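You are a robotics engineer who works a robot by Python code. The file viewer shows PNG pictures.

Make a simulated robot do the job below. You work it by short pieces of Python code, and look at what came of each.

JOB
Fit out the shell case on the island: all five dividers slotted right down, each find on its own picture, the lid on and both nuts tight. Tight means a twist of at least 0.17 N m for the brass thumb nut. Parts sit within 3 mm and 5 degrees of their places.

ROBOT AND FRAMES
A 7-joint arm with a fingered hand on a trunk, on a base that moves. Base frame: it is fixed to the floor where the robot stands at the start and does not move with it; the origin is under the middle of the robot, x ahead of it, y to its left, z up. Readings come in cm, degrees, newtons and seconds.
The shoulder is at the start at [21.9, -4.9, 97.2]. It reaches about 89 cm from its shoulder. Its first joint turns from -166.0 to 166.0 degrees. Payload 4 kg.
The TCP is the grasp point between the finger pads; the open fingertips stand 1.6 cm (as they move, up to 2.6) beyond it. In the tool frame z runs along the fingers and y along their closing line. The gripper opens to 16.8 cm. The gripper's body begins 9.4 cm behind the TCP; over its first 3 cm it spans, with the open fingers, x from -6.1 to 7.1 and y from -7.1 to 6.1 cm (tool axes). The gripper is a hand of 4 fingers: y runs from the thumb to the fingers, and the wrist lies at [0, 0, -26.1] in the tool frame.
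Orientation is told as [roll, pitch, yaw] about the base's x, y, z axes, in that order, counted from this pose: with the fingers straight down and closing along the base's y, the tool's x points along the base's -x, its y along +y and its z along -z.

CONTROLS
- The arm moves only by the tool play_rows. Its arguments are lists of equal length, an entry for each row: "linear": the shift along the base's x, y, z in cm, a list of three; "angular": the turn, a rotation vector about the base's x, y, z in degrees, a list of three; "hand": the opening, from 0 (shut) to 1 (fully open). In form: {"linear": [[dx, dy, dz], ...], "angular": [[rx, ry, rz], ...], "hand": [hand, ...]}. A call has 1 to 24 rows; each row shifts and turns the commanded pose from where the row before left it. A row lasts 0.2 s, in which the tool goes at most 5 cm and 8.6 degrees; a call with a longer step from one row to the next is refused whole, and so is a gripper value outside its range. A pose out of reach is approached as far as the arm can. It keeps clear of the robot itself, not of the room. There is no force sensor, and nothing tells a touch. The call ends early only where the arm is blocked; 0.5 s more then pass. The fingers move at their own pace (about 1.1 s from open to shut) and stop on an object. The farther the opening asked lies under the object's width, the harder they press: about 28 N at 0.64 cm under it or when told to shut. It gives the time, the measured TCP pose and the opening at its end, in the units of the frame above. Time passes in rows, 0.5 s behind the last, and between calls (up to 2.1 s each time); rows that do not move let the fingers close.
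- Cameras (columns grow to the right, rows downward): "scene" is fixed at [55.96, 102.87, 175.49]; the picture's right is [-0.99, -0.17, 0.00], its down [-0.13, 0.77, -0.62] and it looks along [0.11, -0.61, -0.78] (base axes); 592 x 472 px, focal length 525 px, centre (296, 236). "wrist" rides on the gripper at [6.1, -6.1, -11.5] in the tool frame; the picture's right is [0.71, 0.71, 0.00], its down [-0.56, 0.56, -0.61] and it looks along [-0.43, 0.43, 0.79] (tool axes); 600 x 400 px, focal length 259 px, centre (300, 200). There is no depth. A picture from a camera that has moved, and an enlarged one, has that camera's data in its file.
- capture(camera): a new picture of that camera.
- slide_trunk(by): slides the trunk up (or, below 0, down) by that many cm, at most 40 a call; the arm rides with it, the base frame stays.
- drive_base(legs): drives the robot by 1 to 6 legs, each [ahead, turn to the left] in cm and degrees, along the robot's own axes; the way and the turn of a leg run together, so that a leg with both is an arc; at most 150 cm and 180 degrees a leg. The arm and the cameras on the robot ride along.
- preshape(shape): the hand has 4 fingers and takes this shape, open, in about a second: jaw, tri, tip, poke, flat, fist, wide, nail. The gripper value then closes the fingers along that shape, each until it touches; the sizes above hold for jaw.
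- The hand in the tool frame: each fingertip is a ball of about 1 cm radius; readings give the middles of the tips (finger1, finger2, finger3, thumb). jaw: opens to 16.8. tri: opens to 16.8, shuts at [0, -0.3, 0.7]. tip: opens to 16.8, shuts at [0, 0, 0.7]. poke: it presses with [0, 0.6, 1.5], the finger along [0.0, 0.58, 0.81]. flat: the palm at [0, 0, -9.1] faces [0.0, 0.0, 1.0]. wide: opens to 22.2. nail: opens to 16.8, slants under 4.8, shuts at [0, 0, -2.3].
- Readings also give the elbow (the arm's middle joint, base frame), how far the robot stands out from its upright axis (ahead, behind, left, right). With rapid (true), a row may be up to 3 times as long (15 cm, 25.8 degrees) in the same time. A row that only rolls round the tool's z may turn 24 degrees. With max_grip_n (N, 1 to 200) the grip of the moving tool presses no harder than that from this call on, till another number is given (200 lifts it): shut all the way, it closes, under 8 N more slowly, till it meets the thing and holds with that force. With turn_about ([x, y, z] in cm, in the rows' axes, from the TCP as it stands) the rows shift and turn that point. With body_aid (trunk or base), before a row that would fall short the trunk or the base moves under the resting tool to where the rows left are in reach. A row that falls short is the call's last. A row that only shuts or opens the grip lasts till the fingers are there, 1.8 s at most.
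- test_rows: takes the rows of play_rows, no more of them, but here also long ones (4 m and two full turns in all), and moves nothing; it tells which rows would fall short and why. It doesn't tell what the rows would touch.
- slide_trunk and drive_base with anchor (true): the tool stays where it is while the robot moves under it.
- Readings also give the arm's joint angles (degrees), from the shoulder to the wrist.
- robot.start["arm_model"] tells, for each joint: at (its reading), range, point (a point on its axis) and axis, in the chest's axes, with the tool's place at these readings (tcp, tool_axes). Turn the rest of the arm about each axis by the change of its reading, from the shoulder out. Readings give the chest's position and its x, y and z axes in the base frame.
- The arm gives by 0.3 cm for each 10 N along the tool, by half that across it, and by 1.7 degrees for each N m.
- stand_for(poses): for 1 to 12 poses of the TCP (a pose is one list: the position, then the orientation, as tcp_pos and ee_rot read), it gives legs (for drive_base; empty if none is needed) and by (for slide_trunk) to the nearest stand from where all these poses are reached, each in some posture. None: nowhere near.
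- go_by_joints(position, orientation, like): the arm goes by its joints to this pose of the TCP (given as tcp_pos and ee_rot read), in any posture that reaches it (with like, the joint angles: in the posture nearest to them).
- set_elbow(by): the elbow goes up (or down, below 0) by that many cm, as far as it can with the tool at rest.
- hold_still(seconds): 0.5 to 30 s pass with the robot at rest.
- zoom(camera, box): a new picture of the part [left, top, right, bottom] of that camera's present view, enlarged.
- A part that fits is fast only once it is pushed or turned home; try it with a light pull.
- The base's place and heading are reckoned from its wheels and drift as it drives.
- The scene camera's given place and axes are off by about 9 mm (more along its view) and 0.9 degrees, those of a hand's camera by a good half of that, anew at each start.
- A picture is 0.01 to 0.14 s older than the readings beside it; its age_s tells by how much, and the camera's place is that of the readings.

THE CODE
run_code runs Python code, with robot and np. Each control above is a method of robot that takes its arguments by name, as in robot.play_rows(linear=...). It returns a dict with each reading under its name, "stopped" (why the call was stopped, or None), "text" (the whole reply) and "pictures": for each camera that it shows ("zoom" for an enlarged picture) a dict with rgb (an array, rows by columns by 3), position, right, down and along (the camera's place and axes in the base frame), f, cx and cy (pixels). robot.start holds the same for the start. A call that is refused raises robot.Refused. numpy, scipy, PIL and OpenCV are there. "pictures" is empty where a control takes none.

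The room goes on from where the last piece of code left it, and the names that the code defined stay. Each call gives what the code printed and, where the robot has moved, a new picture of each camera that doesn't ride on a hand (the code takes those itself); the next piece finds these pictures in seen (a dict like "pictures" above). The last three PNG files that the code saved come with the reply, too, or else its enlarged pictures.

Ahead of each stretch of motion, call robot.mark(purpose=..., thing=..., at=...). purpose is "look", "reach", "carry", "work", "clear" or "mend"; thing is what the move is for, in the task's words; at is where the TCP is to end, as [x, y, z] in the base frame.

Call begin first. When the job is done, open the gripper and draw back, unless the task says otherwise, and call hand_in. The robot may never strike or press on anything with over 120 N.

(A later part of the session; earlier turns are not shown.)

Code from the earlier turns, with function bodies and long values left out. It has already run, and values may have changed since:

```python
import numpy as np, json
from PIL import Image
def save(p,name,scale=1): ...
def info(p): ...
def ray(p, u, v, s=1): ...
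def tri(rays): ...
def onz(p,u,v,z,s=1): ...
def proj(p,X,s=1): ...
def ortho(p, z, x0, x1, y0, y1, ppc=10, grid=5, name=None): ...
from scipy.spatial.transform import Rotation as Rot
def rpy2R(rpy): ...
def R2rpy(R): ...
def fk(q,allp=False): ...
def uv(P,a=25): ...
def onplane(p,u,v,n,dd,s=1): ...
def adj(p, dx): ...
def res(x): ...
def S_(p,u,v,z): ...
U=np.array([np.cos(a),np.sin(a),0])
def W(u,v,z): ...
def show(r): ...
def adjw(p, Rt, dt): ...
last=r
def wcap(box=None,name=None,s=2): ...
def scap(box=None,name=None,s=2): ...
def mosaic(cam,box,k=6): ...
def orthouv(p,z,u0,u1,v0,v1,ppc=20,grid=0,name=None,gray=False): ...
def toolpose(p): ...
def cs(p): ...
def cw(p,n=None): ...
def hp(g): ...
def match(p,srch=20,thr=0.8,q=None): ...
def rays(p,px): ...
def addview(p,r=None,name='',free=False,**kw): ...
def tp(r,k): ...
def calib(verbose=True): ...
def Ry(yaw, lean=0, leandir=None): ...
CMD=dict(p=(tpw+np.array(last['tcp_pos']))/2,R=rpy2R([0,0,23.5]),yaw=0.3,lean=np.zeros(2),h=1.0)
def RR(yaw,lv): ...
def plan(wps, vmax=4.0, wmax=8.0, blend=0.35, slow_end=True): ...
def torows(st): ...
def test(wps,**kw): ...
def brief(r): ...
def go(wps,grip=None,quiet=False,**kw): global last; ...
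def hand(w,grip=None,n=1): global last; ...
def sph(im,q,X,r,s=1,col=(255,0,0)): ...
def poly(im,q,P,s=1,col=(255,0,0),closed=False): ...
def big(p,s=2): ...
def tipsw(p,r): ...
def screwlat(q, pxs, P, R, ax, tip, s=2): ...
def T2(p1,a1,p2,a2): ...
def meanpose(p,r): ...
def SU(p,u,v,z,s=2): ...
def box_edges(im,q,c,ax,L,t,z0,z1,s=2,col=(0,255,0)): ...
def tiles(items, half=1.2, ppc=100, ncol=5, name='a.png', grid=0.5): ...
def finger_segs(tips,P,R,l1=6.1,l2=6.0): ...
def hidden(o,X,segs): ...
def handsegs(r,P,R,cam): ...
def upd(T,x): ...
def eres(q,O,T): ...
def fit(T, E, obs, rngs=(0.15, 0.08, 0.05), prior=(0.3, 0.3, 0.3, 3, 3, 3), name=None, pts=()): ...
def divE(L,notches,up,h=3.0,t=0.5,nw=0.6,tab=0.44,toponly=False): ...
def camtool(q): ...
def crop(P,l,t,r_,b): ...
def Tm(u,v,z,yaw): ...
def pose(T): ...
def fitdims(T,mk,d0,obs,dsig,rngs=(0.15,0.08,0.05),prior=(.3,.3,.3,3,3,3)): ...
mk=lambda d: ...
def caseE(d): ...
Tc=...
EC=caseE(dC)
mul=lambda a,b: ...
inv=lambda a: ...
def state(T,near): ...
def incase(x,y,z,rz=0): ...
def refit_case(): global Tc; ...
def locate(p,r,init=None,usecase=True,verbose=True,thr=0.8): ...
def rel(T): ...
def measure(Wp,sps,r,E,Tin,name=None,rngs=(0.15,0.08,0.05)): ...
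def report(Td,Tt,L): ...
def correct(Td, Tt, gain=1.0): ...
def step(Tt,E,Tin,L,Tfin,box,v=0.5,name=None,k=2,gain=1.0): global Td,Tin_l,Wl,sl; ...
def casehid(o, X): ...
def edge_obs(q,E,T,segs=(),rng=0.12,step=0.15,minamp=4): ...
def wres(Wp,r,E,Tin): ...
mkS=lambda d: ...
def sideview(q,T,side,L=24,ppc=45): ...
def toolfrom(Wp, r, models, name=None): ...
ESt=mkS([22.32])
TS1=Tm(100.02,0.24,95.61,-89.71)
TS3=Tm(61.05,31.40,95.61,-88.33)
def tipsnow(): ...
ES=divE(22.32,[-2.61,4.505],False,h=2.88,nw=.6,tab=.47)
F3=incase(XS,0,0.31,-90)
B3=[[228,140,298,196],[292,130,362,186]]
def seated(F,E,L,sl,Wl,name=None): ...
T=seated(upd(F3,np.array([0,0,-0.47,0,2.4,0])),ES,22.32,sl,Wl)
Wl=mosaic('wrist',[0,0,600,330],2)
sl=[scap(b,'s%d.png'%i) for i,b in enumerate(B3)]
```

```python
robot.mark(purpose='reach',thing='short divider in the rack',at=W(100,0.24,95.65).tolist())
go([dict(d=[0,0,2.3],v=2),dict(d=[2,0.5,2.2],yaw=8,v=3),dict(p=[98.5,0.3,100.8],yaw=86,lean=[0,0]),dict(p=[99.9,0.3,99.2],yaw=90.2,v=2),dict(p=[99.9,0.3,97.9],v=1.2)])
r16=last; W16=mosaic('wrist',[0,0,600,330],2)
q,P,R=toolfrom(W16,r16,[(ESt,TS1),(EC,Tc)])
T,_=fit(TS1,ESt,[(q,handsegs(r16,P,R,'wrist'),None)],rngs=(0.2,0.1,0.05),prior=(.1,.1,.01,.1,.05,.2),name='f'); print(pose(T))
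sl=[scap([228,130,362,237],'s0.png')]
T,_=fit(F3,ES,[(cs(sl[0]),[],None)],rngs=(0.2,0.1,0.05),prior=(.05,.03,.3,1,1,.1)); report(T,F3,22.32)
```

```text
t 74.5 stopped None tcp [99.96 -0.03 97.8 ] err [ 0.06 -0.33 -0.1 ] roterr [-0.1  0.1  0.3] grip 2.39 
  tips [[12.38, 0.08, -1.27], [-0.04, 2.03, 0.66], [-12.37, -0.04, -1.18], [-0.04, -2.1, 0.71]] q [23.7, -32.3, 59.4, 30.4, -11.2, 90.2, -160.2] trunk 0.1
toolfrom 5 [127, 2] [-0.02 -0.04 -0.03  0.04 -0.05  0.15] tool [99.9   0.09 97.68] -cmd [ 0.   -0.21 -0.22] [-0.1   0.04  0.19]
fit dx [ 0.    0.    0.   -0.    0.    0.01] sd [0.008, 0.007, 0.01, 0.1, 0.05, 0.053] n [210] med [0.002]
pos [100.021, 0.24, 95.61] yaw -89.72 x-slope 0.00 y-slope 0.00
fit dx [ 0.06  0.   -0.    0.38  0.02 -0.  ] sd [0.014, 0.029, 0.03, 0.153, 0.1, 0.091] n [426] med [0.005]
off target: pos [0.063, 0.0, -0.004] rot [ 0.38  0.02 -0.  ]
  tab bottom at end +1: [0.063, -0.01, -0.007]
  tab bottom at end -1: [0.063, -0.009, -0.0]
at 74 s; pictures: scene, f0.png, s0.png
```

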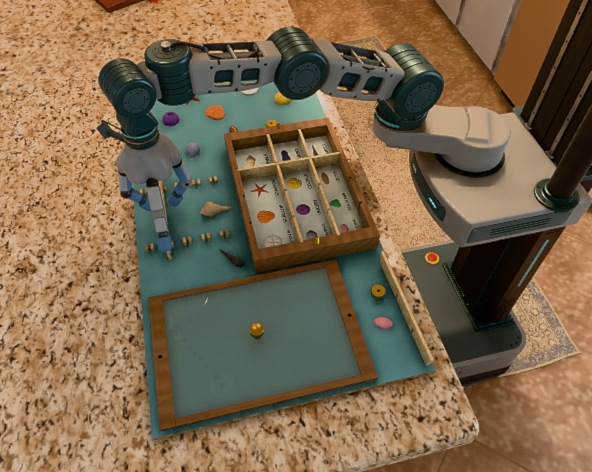

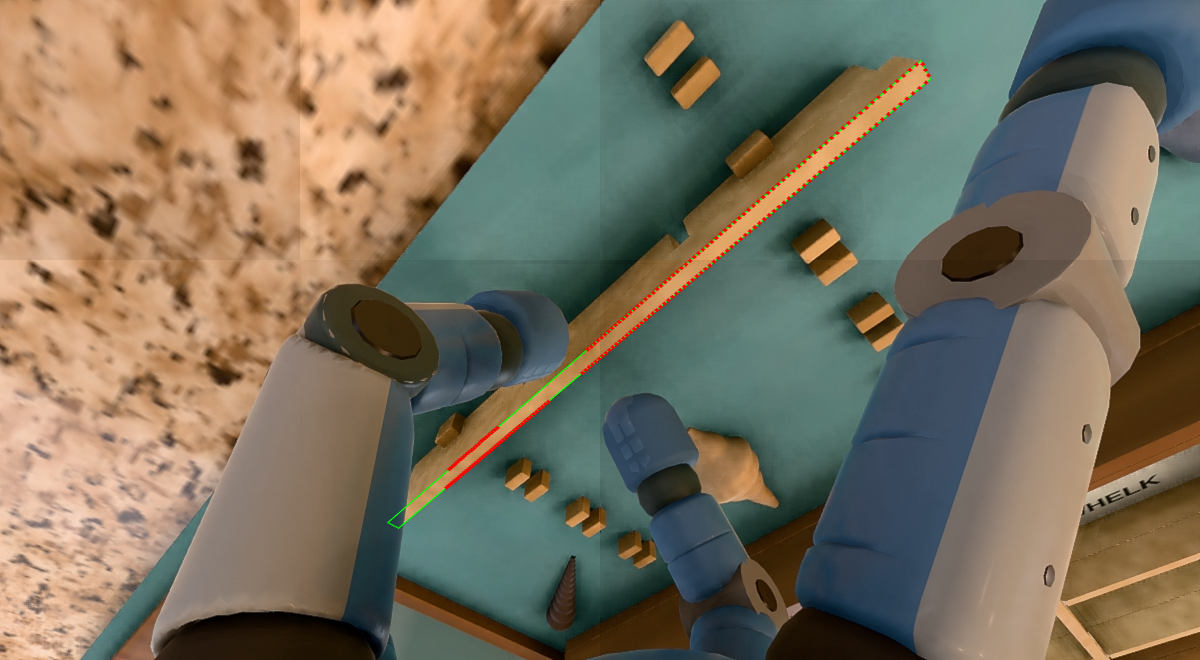

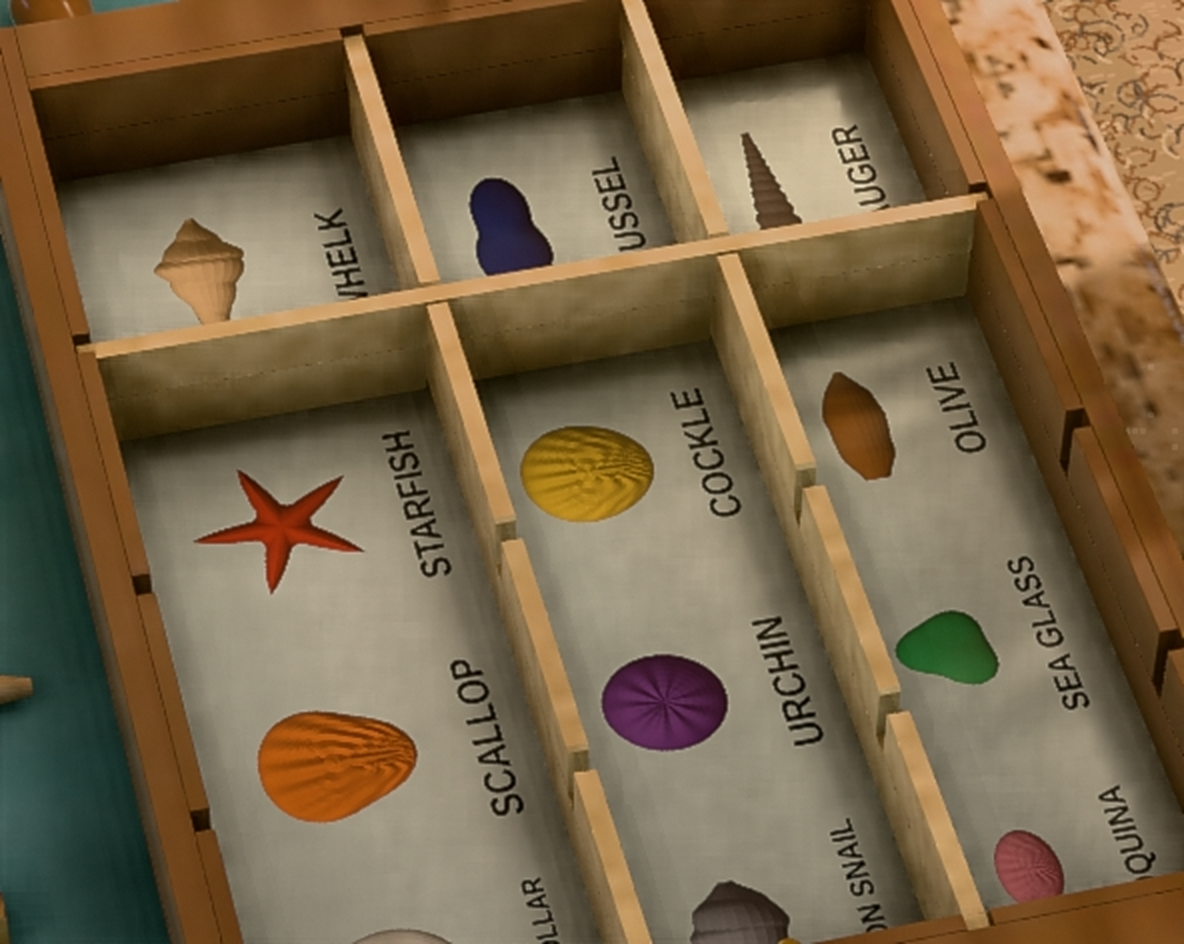

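```python
go([dict(d=[0.08,0.15,-0.4],v=1.2),dict(d=[0,0,-1.6],v=1.2)],quiet=True)
hand(0)
Tin=(Rot.from_euler('x',2.1,degrees=True).as_matrix(),np.array([0,0.04,-0.05]))
XS=1.708; F4=incase(XS,0,0.31,-90)
tg=state(mul(incase(XS,0,-3.4,-90),inv(Tin)),0); print(tg)
robot.mark(purpose='carry',thing='second short divider',at=W(*(tg['p']-[0,0,3.1])).tolist())
go([dict(d=[0,0,1.4],v=1.0),dict(d=[-0.3,0,2.6],v=2),dict(p=[96,0.6,101.6],yaw=82,v=3),dict(p=[75,tg['p'][1],101.8],yaw=4,lean=tg['lean']),dict(p=tg['p']+[0,0,0.9],yaw=tg['yaw'],v=2),dict(p=tg['p'],v=0.8)])
B4=[[235,167,305,223],[302,156,372,212]]
Wl=mosaic('wrist',[0,0,600,330],2); sl=[scap(b) for b in B4]
Tin,Td=measure(Wl,sl,last,ES,Tin,'f',rngs=(0.25,0.15,0.1,0.05)); report(Td,F4,22.32)
```

```text
t 77.0 stopped None tcp [99.89  0.22 95.79] err [-0.09 -0.23 -0.11] roterr [0.  0.  0.3] grip 0.2 
  tips [[11.73, 0.0, -0.7], [0.01, 0.96, 0.65], [-11.63, 0.02, -0.76], [-0.01, -0.64, 0.63]] q [27.7, -37.3, 64.0, 25.8, -12.4, 90.2, -157.9] trunk 0.7
{'p': array([ 72.98,   1.76, 100.05]), 'yaw': np.float64(0.2853346310738232), 'lean': array([-0.02,  2.13])}
t 81.0 stopped None tcp [72.97  1.71 99.88] err [-0.   -0.05 -0.17] roterr [-0.03  0.09  0.21] grip 0.2 
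  tips [[11.73, 0.0, -0.7], [0.01, 0.96, 0.65], [-11.63, 0.02, -0.76], [-0.01, -0.64, 0.63]] q [73.7, -101.2, 20.6, 91.3, -5.0, 67.1, -58.0] trunk 0.7
locate 45 207 [-0.12  0.03  0.02  0.06  0.11  0.05] sd [0.005, 0.006, 0.007, 0.018, 0.01, 0.008]
fit dx [ 0.09  0.09  0.08  0.33 -0.24  0.04] sd [0.003, 0.007, 0.007, 0.12, 0.06, 0.051] n [196, 207, 182] med [0.004, 0.005, 0.004]
in hand [0.09 0.13 0.03] [ 2.43 -0.24  0.03] | tool [72.93  1.7  99.88] -cmd [-0.04 -0.05 -0.17] [-0.04  0.16  0.22]
off target: pos [0.131, 0.037, -3.462] rot [ 0.37 -0.07 -0.19]
  tab bottom at end +1: [0.129, -0.009, -3.448]
  tab bottom at end -1: [0.129, 0.064, -3.475]
at 81 s; pictures: scene, f0.png, f1.png, f2.png
```

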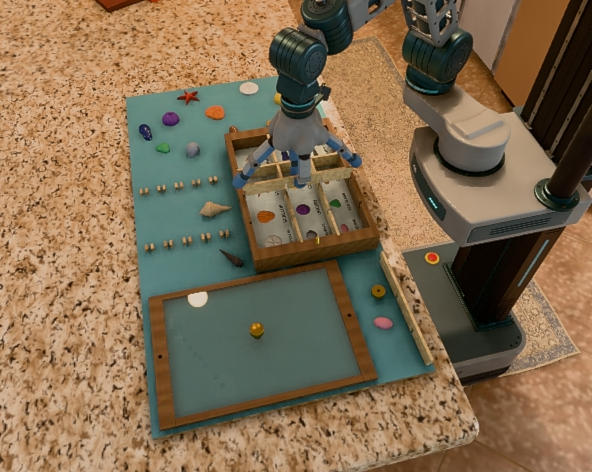

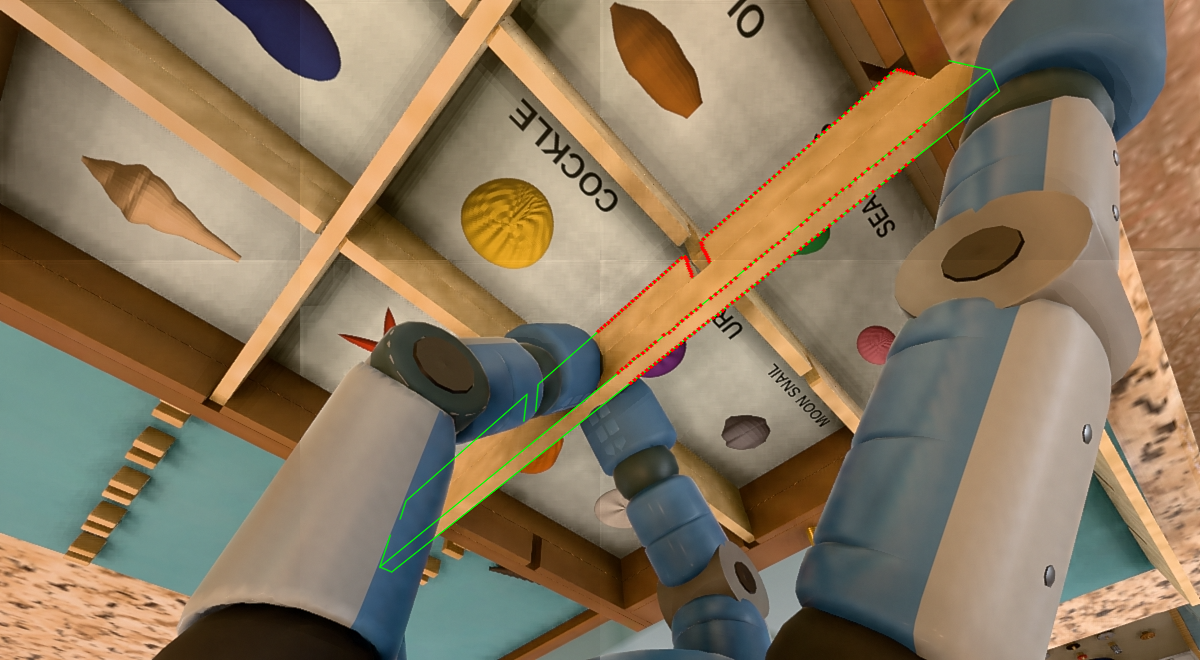

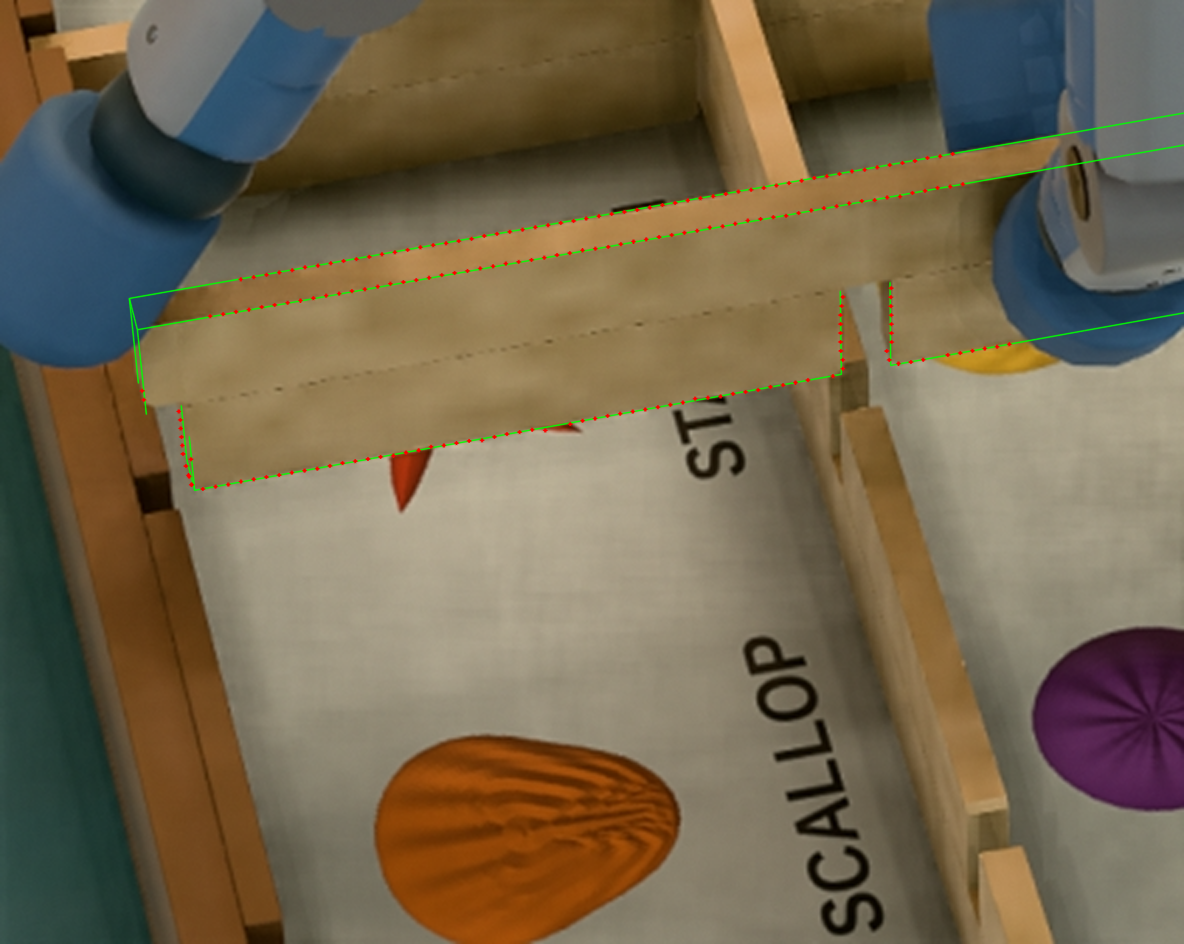

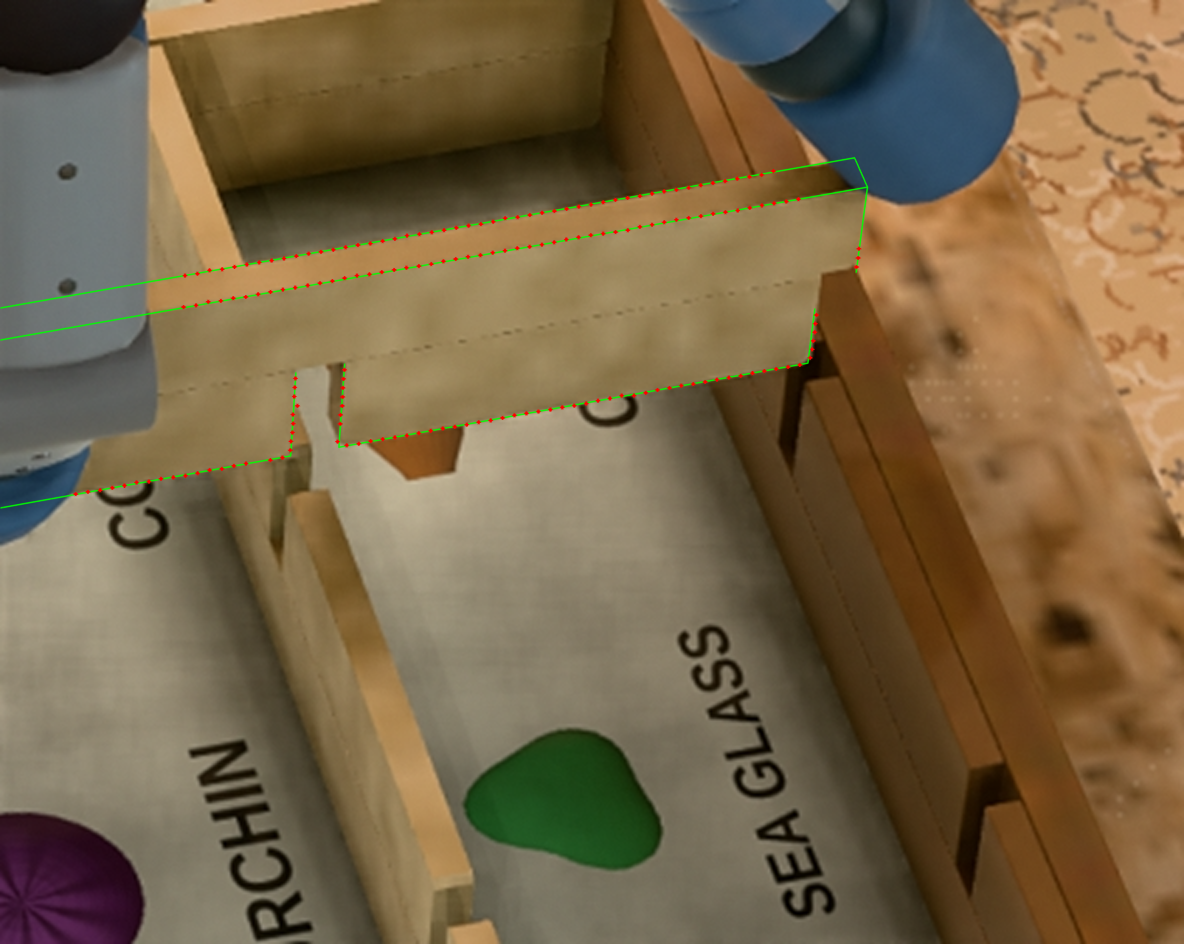

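```python
s1=correct(Td,incase(XS,0.0,-3.05,-90)); s2=correct(Td,incase(XS,0.0,-1.55,-90))
go([dict(s1,t=1),dict(s2,v=0.5)])
Wl=mosaic('wrist',[0,0,600,330],2); sl=[scap(b) for i,b in enumerate(B4)]
Tin_l,Td=measure(Wl,sl,last,ES,Tin); report(Td,F4,22.32)
```

```text
t 82.2 stopped None tcp [73.14  1.51 98.4 ] err [ 0.03 -0.21 -0.04] roterr [ 0.1  -0.29 -0.2 ] grip 0.2 
  tips [[11.6, -0.03, -0.61], [0.01, 0.96, 0.65], [-11.69, -0.01, -0.63], [-0.01, -0.64, 0.63]] q [74.2, -101.2, 21.8, 92.7, -5.3, 64.2, -57.8] trunk 0.7
locate 42 168 [-0.07  0.01 -0.12  0.01 -0.06  0.01] sd [0.006, 0.007, 0.007, 0.021, 0.012, 0.011]
fit dx [ 0.03 -0.03 -0.04 -0.13 -0.31  0.05] sd [0.004, 0.007, 0.007, 0.123, 0.062, 0.053] n [192, 184, 173] med [0.005, 0.005, 0.004]
in hand [ 0.11  0.1  -0.01] [ 2.3  -0.55  0.07] | tool [73.08  1.65 98.37] -cmd [-0.02 -0.08 -0.08] [ 0.1  -0.09 -0.09]
off target: pos [0.004, -0.05, -1.99] rot [-0.27 -0.56  0.36]
  tab bottom at end +1: [-0.011, 0.027, -1.88]
  tab bottom at end -1: [-0.01, -0.113, -2.099]
at 82 s; pictures: scene, 551_zoom.png, 552_zoom.png, 553_zoom.png
```

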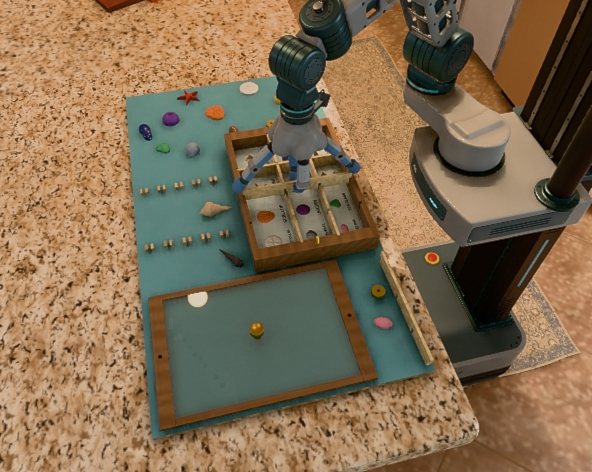

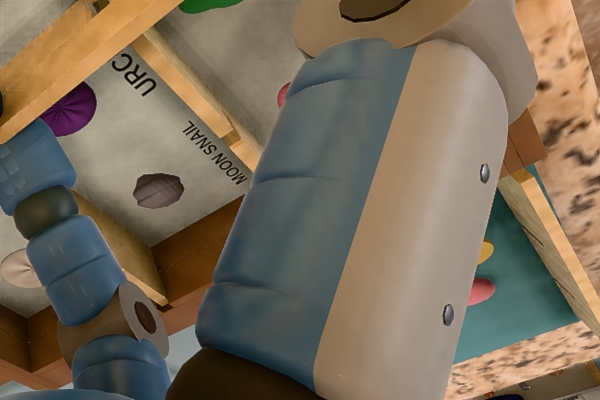

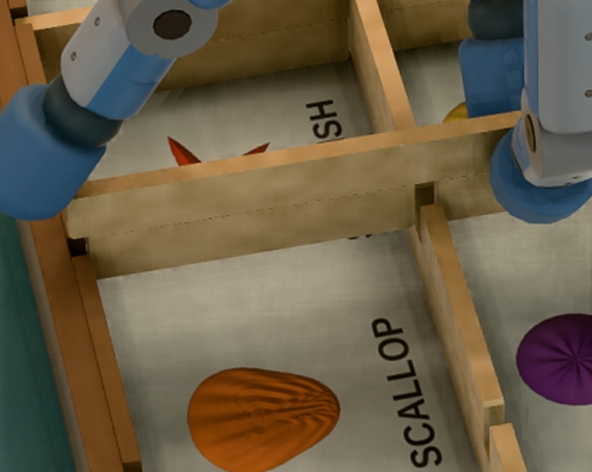

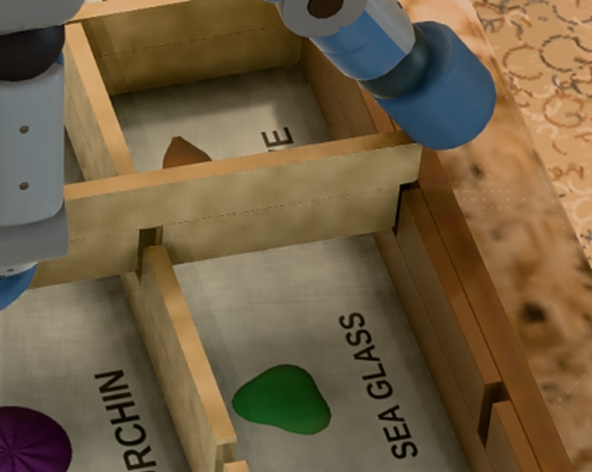

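```python
s=correct(Td,incase(XS,0.0,-1.52,-90)); s['yaw']+=0.08
go([dict(s,t=2)],quiet=True)
def meas(E,B,F,L,show=False):
    global Wl,sl,Tin_l,Td
    Wl=mosaic('wrist',[0,0,600,330],2); sl=[scap(b) for b in B]
    Tin_l,Td=measure(Wl,sl,last,E,Tin_l,rngs=(0.2,0.12,0.08,0.05)); report(Td,F,L)
    Image.fromarray(np.hstack([s['rgb'] for s in sl]).astype(np.uint8)).save('s.png')
meas(ES,B4,F4,22.32)
```

```text
locate 35 158 [0.08 0.16 0.03 0.07 0.02 0.07] sd [0.014, 0.009, 0.011, 0.026, 0.038, 0.022]
fit dx [-0.    0.02  0.04 -0.11 -0.07 -0.09] sd [0.004, 0.007, 0.007, 0.122, 0.06, 0.05] n [188, 182, 171] med [0.004, 0.004, 0.005]
in hand [0.11 0.12 0.04] [ 2.19 -0.62 -0.02] | tool [73.11  1.68 98.18] -cmd [ 0.   -0.09 -0.1 ] [ 0.04 -0.08  0.06]
off target: pos [-0.023, 0.006, -1.76] rot [-0.05 -0.07 -0.32]
  tab bottom at end +1: [-0.025, -0.055, -1.747]
  tab bottom at end -1: [-0.025, 0.069, -1.773]
at 83 s; pictures: scene, s.png
```

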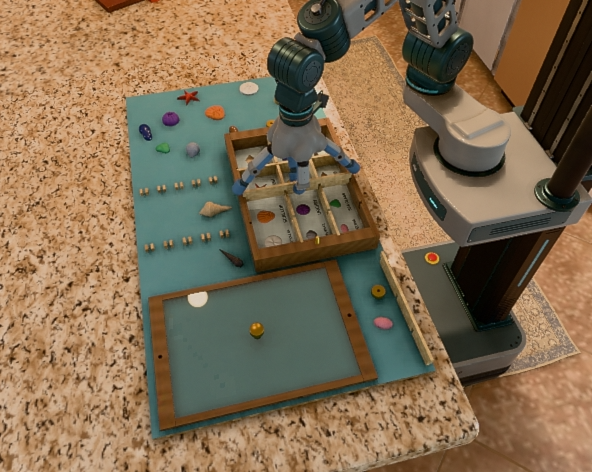

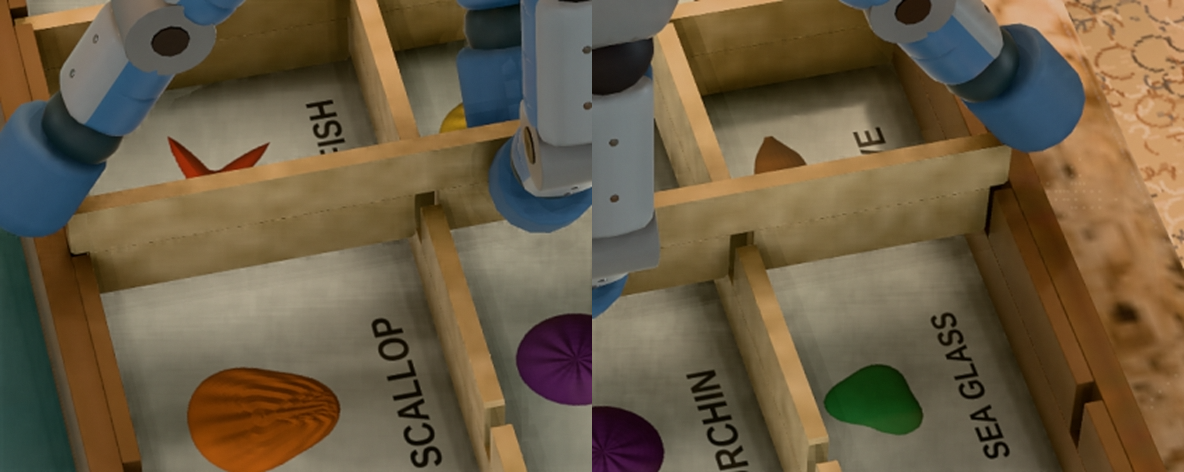

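```python
go([dict(yaw=CMD['yaw']-0.25,t=1)]); meas(ES,B4,F4,22.32)
```

```text
t 83.2 stopped None tcp [73.26  1.6  98.27] err [ 0.15 -0.17 -0.01] roterr [ 0.07 -0.06  0.31] grip 0.2 
  tips [[11.6, -0.03, -0.61], [0.01, 0.96, 0.65], [-11.69, -0.01, -0.63], [-0.01, -0.64, 0.63]] q [73.6, -100.7, 22.4, 92.3, -5.3, 64.7, -58.3] trunk 0.7
locate 35 157 [0.07 0.16 0.02 0.08 0.01 0.07] sd [0.014, 0.008, 0.011, 0.025, 0.039, 0.022]
fit dx [ 0.   -0.    0.   -0.05 -0.01 -0.01] sd [0.004, 0.007, 0.007, 0.121, 0.06, 0.05] n [197, 180, 170] med [0.004, 0.004, 0.006]
in hand [0.11 0.12 0.04] [ 2.14 -0.62 -0.03] | tool [73.11  1.67 98.17] -cmd [ 0.   -0.1  -0.12] [ 0.05 -0.12  0.33]
off target: pos [-0.024, -0.005, -1.744] rot [-0.11 -0.1  -0.35]
  tab bottom at end +1: [-0.026, -0.07, -1.725]
  tab bottom at end -1: [-0.026, 0.066, -1.764]
at 83 s; pictures: scene, s.png
```

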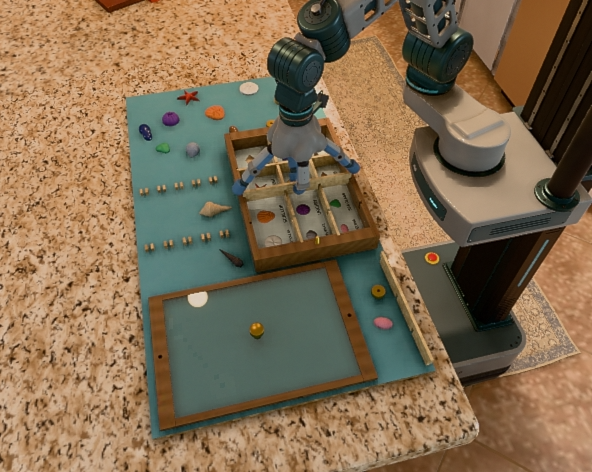

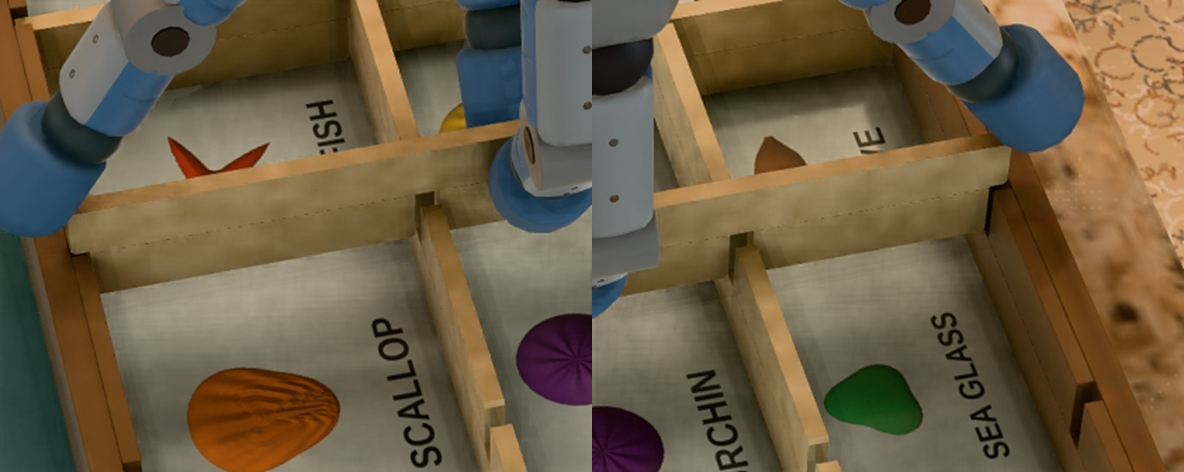

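```python
go([dict(yaw=CMD['yaw']-0.26,t=1)]); meas(ES,B4,F4,22.32)
```

```text
t 83.7 stopped None tcp [73.3   1.59 98.27] err [ 0.18 -0.18 -0.01] roterr [ 0.08 -0.17  0.07] grip 0.2 
  tips [[11.6, -0.03, -0.61], [0.01, 0.96, 0.65], [-11.69, -0.01, -0.63], [-0.01, -0.64, 0.63]] q [73.7, -100.8, 22.3, 92.4, -5.2, 64.6, -57.9] trunk 0.7
locate 42 162 [-0.17 -0.04  0.   -0.08 -0.07 -0.02] sd [0.006, 0.005, 0.007, 0.018, 0.012, 0.009]
fit dx [-0.01 -0.   -0.    0.12  0.14  0.09] sd [0.004, 0.007, 0.007, 0.121, 0.062, 0.052] n [195, 178, 170] med [0.005, 0.004, 0.005]
in hand [0.1  0.12 0.04] [ 2.26 -0.48  0.05] | tool [73.14  1.67 98.17] -cmd [ 0.03 -0.1  -0.12] [ 0.06 -0.2   0.1 ]
off target: pos [-0.059, -0.005, -1.746] rot [ 0.01 -0.03  0.23]
  tab bottom at end +1: [-0.059, 0.039, -1.741]
  tab bottom at end -1: [-0.059, -0.049, -1.751]
at 84 s; pictures: scene, s.png
```

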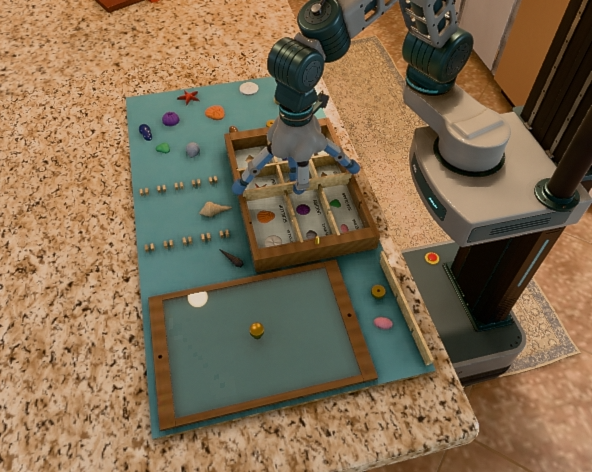

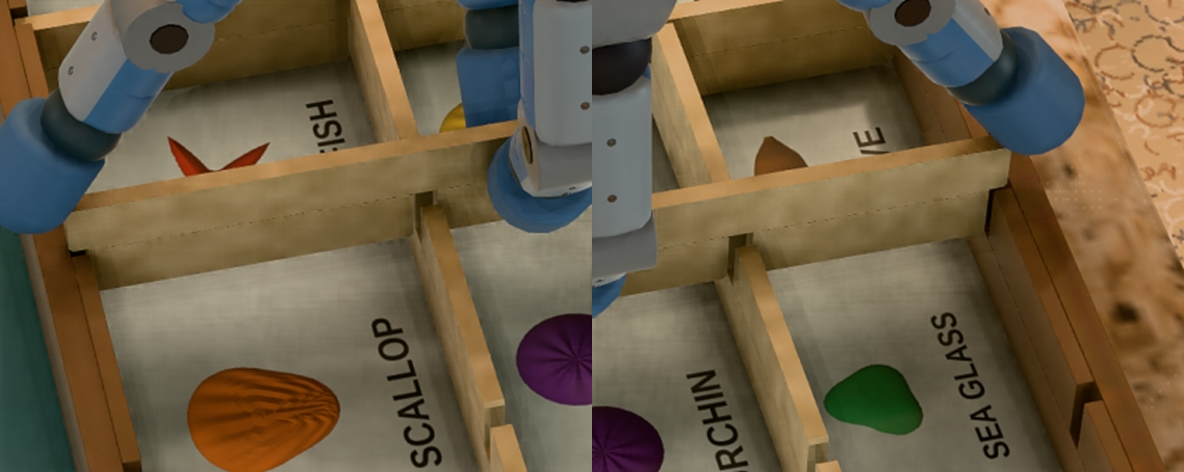

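```python
l0=CMD['lean'].copy()
robot.mark(purpose='work',thing='second short divider',at=(CMD['p']+[0,0,-1.1]).tolist())
go([dict(d=[-0.04,-0.01,-0.16],lean=l0+[0.8,0],t=1.5),dict(d=[0,0.055,0],t=1),dict(d=[0,0,-0.2],lean=l0,t=1.5)]); meas(ES,B4,F4,22.32)
```

```text
t 85.2 stopped None tcp [73.08  1.48 97.9 ] err [ 0.01 -0.34 -0.02] roterr [ 0.08 -0.17  0.17] grip 0.2 
  tips [[11.6, -0.03, -0.61], [0.01, 0.96, 0.65], [-11.69, -0.01, -0.63], [-0.01, -0.64, 0.63]] q [73.7, -100.9, 22.5, 92.8, -5.1, 64.0, -58.0] trunk 0.7
locate 39 154 [-0.01  0.04 -0.16  0.05  0.07  0.07] sd [0.006, 0.008, 0.008, 0.022, 0.015, 0.013]
fit dx [ 0.01 -0.    0.   -0.08 -0.11 -0.01] sd [0.004, 0.007, 0.007, 0.122, 0.063, 0.053] n [188, 180, 165] med [0.004, 0.004, 0.004]
in hand [0.11 0.12 0.04] [ 2.18 -0.59  0.04] | tool [73.09  1.66 97.8 ] -cmd [ 0.02 -0.16 -0.13] [ 0.05 -0.14  0.14]
off target: pos [-0.006, -0.021, -1.375] rot [-0.06 -0.08  0.17]
  tab bottom at end +1: [-0.008, 0.015, -1.36]
  tab bottom at end -1: [-0.008, -0.053, -1.39]
at 85 s; pictures: scene, s.png
```

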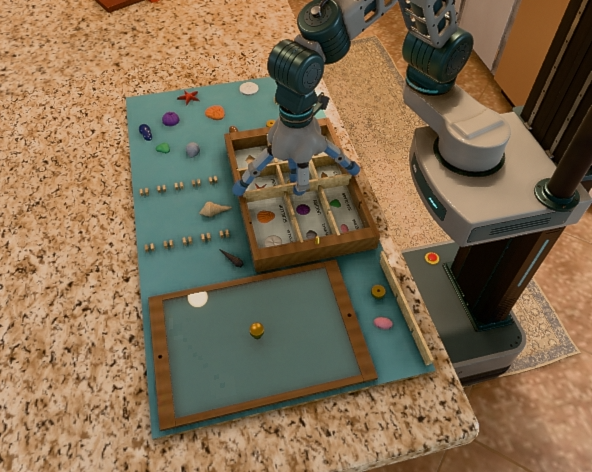

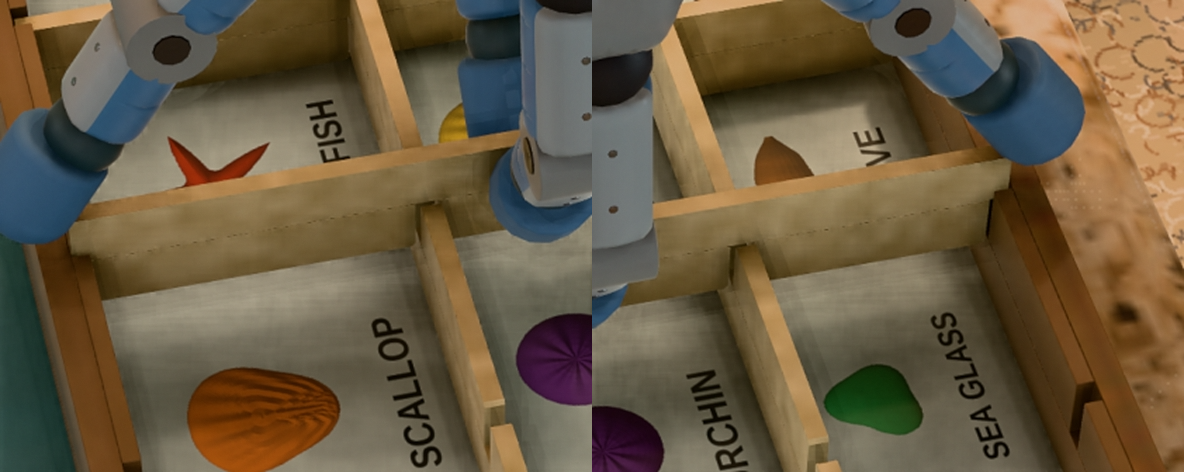

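```python
go([dict(d=[0,0.01,-0.66],v=0.3)]); hand(2.3)
Wl=mosaic('wrist',[0,0,600,330],2); sl=[scap(b) for b in B4]; Image.fromarray(np.hstack([s['rgb'] for s in sl]).astype(np.uint8)).save('s.png')
T=seated(F4,ES,22.32,sl,Wl)
```

```text
t 86.3 stopped None tcp [73.12  1.53 97.2 ] err [ 0.04 -0.3  -0.06] roterr [ 0.08 -0.17  0.07] grip 0.21 
  tips [[11.6, -0.03, -0.61], [0.01, 0.96, 0.65], [-11.69, -0.01, -0.63], [-0.01, -0.64, 0.63]] q [73.8, -101.0, 23.1, 93.4, -5.0, 62.9, -58.2] trunk 0.7
t 87.5 stopped None tcp [73.11  1.52 97.21] err [ 0.04 -0.31 -0.05] roterr [ 0.08 -0.17  0.07] grip 2.3 
  tips [[12.28, 0.01, -1.18], [0.04, 2.09, 0.73], [-12.26, 0.06, -1.21], [0.01, -2.12, 0.7]] q [73.8, -101.0, 23.0, 93.4, -5.0, 62.9, -58.2] trunk 0.7
locate 42 133 [-0.02  0.06  0.07 -0.06 -0.06  0.06] sd [0.016, 0.009, 0.01, 0.028, 0.042, 0.027]
fit dx [ 0.03  0.03 -0.03  0.01 -0.    0.02] sd [0.005, 0.004, 0.004, 0.111, 0.037, 0.026] n [332, 170, 140] med [0.004, 0.005, 0.006]
off target: pos [0.033, 0.026, -0.028] rot [ 0.01 -0.    0.02]
  tab bottom at end +1: [0.033, 0.029, -0.028]
  tab bottom at end -1: [0.033, 0.023, -0.029]
at 88 s; pictures: scene, s.png
```

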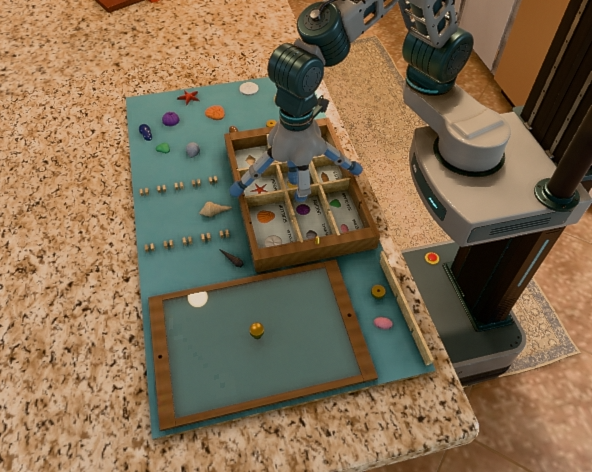

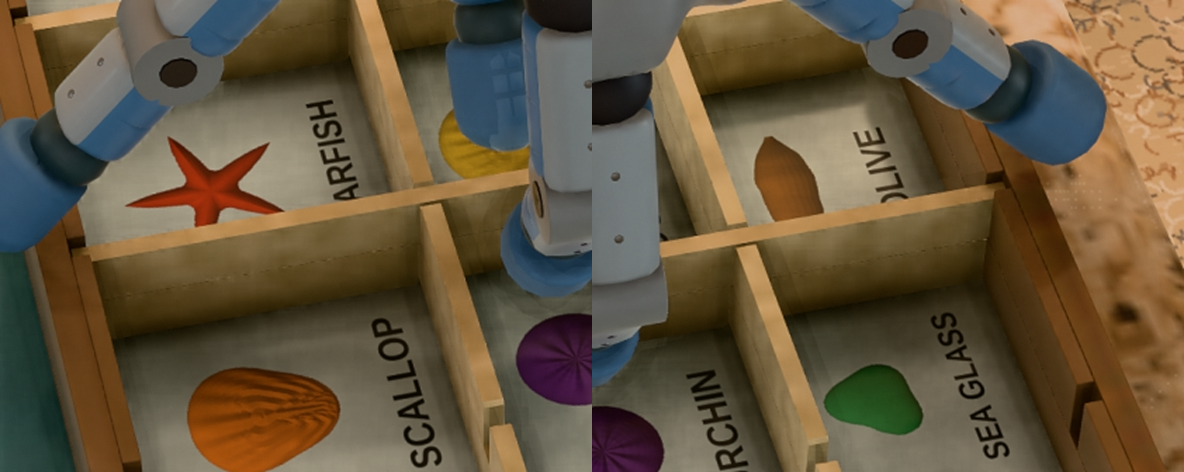

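```python
robot.mark(purpose='reach',thing='last short divider',at=W(61.05,31.4,95.68).tolist())
wps=[dict(d=[0,0,2.0],v=2),dict(d=[-0.7,2,2.0],yaw=-8,v=3),dict(p=[61.6,30,101.2],yaw=-85,lean=[2,0]),dict(p=[61.0,31.55,99.5],yaw=-88.4,v=2),dict(p=[61.0,31.55,97.95],v=1.2)]
test(wps+[dict(d=[0,0,-2.2])])
go(wps)
r17=last; W17=mosaic('wrist',[0,0,600,330],2)
q,P,R=toolfrom(W17,r17,[(ESt,TS3),(EC,Tc)],'a.png')
```

```text
16 rows: every row is in reach
fingertips at the last pose, as now bent (base frame): [[38.6, 64.0, 96.8], [45.7, 53.7, 95.0], [48.9, 41.6, 96.9], [41.9, 52.0, 94.9]]
t 91.3 stopped None tcp [61.13 31.43 97.84] err [ 0.13 -0.12 -0.11] roterr [ 0.06 -0.1   0.1 ] grip 2.28 
  tips [[12.45, 0.02, -1.18], [0.04, 2.09, 0.73], [-12.46, 0.03, -1.11], [0.01, -2.12, 0.7]] q [42.9, -115.3, 39.6, 65.7, 7.3, 73.9, 63.9] trunk 0.7
toolfrom 1 [125, 40] [ 0.04  0.09  0.03  0.07 -0.04  0.12] tool [61.09 31.47 97.8 ] -cmd [ 0.09 -0.08 -0.15] [ 0.02 -0.05  0.29]
at 91 s; pictures: scene, a.png
```

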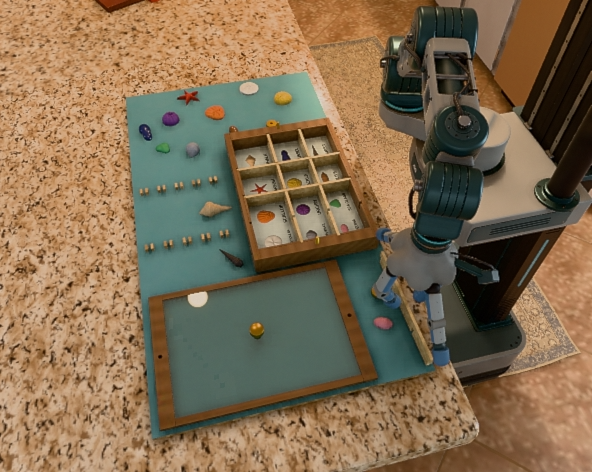

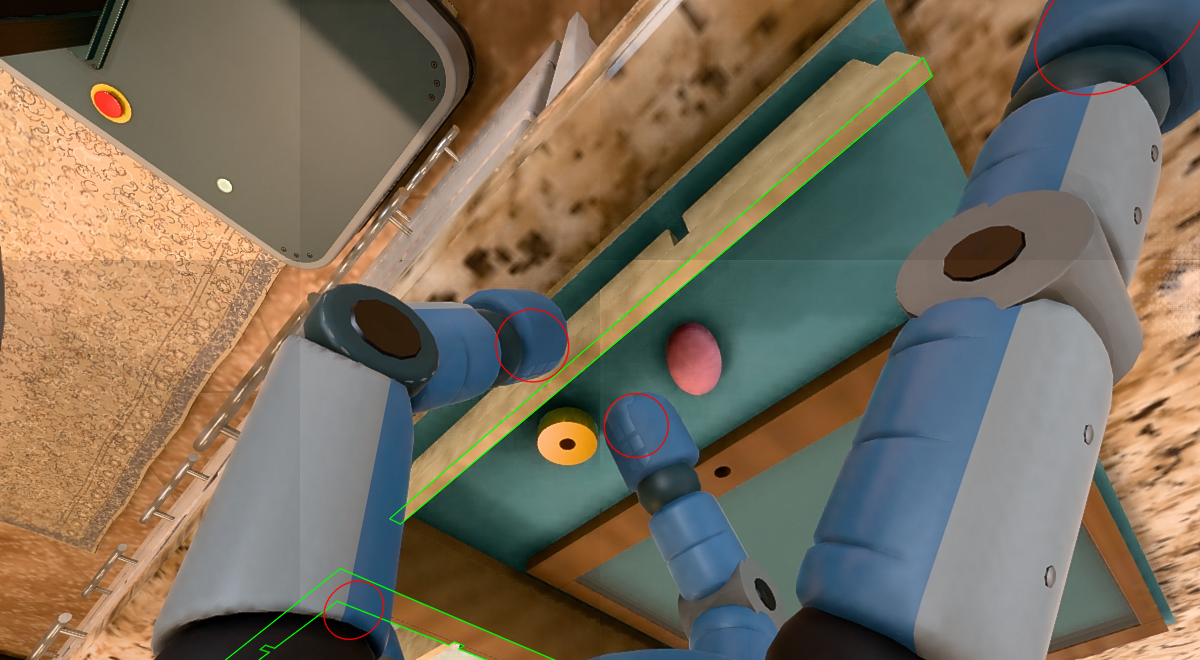

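```python
go([dict(d=[-0.06,-0.03,-0.4],yaw=-88.5,v=1.2),dict(d=[0,0,-1.72],v=1.2)],quiet=True)
hand(0)
Tin=(Rot.from_euler('x',2.2,degrees=True).as_matrix(),np.array([0,0.08,-0.02]))
XS=8.719; F5=incase(XS,0,0.29,-90)
tg=state(mul(incase(XS,0,-3.5,-90),inv(Tin)),0); print(tg)
robot.mark(purpose='carry',thing='last short divider',at=W(*(tg['p']-[0,0,3.1])).tolist())
go([dict(d=[0,0,1.4],v=1.2),dict(d=[0.2,0,4.3],v=2.5),dict(p=[62,29.5,102.6],yaw=-82,v=3),dict(p=[72.4,10,102.6],yaw=-4,lean=tg['lean']),dict(p=tg['p']+[0,0,1.0],yaw=tg['yaw'],v=2),dict(p=tg['p'],v=0.8)])
B5=[[241,193,313,251],[311,181,383,239]]
Tin_l=Tin; meas(ES,B5,F5,22.32)
```

```text
t 93.4 stopped None tcp [61.18 31.32 95.74] err [ 0.24 -0.2  -0.09] roterr [ 0.06 -0.1   0.2 ] grip 0.12 
  tips [[11.97, -0.06, -0.88], [0.06, 0.82, 0.59], [-12.06, 0.03, -0.96], [0.04, -0.87, 0.55]] q [44.0, -116.1, 41.2, 67.3, 6.1, 70.8, 64.9] trunk 0.7
{'p': array([ 72.94,   8.73, 100.18]), 'yaw': np.float64(0.28532216285165646), 'lean': array([-0.03,  2.23])}
t 97.2 stopped None tcp [ 73.03   8.41 100.01] err [ 0.09 -0.32 -0.17] roterr [-0.23 -0.12  0.11] grip 0.14 
  tips [[11.84, -0.1, -0.72], [0.06, 0.82, 0.59], [-11.67, -0.03, -0.67], [0.04, -0.87, 0.55]] q [64.3, -100.8, 22.8, 87.1, -4.5, 68.8, -49.4] trunk 0.7
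locate 40 207 [-0.08  0.06 -0.04 -0.   -0.03  0.07] sd [0.007, 0.01, 0.007, 0.028, 0.016, 0.013]
fit dx [-0.04 -0.08 -0.07  0.84  0.68  0.17] sd [0.003, 0.006, 0.006, 0.117, 0.053, 0.04] n [212, 201, 174] med [0.003, 0.004, 0.005]
in hand [-0.04  0.   -0.09] [3.04 0.68 0.18] | tool [72.97  8.57 99.99] -cmd [ 0.03 -0.16 -0.19] [-0.15 -0.02  0.16]
off target: pos [-0.07, -0.241, -3.666] rot [0.99 0.66 0.02]
  tab bottom at end +1: [-0.054, -0.262, -3.796]
  tab bottom at end -1: [-0.053, -0.271, -3.537]
at 97 s; pictures: scene, s.png
```

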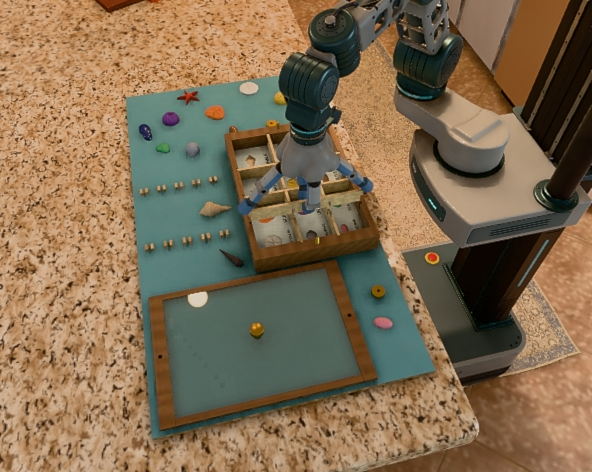

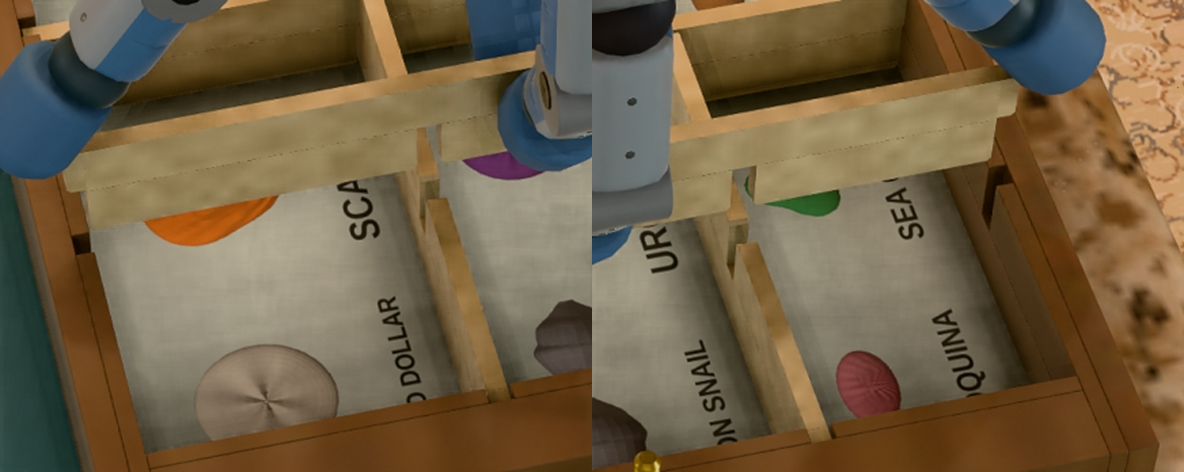

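```python
s1=correct(Td,incase(XS,0.0,-3.1,-90)); s2=correct(Td,incase(XS,0.0,-1.58,-90)); s1['yaw']=s2['yaw']=CMD['yaw']
go([dict(s1,t=1),dict(s2,v=0.5)]); meas(ES,B5,F5,22.32)
```

```text
t 98.8 stopped None tcp [72.88  8.68 98.22] err [ 0.02 -0.29 -0.17] roterr [-0.02  0.05  0.13] grip 0.14 
  tips [[11.84, -0.1, -0.72], [0.06, 0.82, 0.59], [-11.67, -0.03, -0.67], [0.04, -0.87, 0.55]] q [65.6, -101.9, 23.5, 89.6, -5.3, 64.3, -49.0] trunk 0.7
locate 34 187 [ 0.05  0.12 -0.03  0.06  0.06  0.04] sd [0.014, 0.009, 0.01, 0.03, 0.038, 0.023]
fit dx [ 0.   -0.   -0.01  0.03 -0.    0.03] sd [0.004, 0.005, 0.006, 0.118, 0.053, 0.04] n [211, 187, 171] med [0.003, 0.004, 0.005]
in hand [-0.04  0.   -0.1 ] [3.07 0.68 0.21] | tool [72.85  8.84 98.29] -cmd [-0.01 -0.13 -0.1 ] [0.13 0.04 0.19]
off target: pos [0.045, 0.027, -1.976] rot [-0.25  0.06  0.01]
  tab bottom at end +1: [0.047, 0.036, -1.988]
  tab bottom at end -1: [0.047, 0.031, -1.964]
at 99 s; pictures: scene, s.png
```

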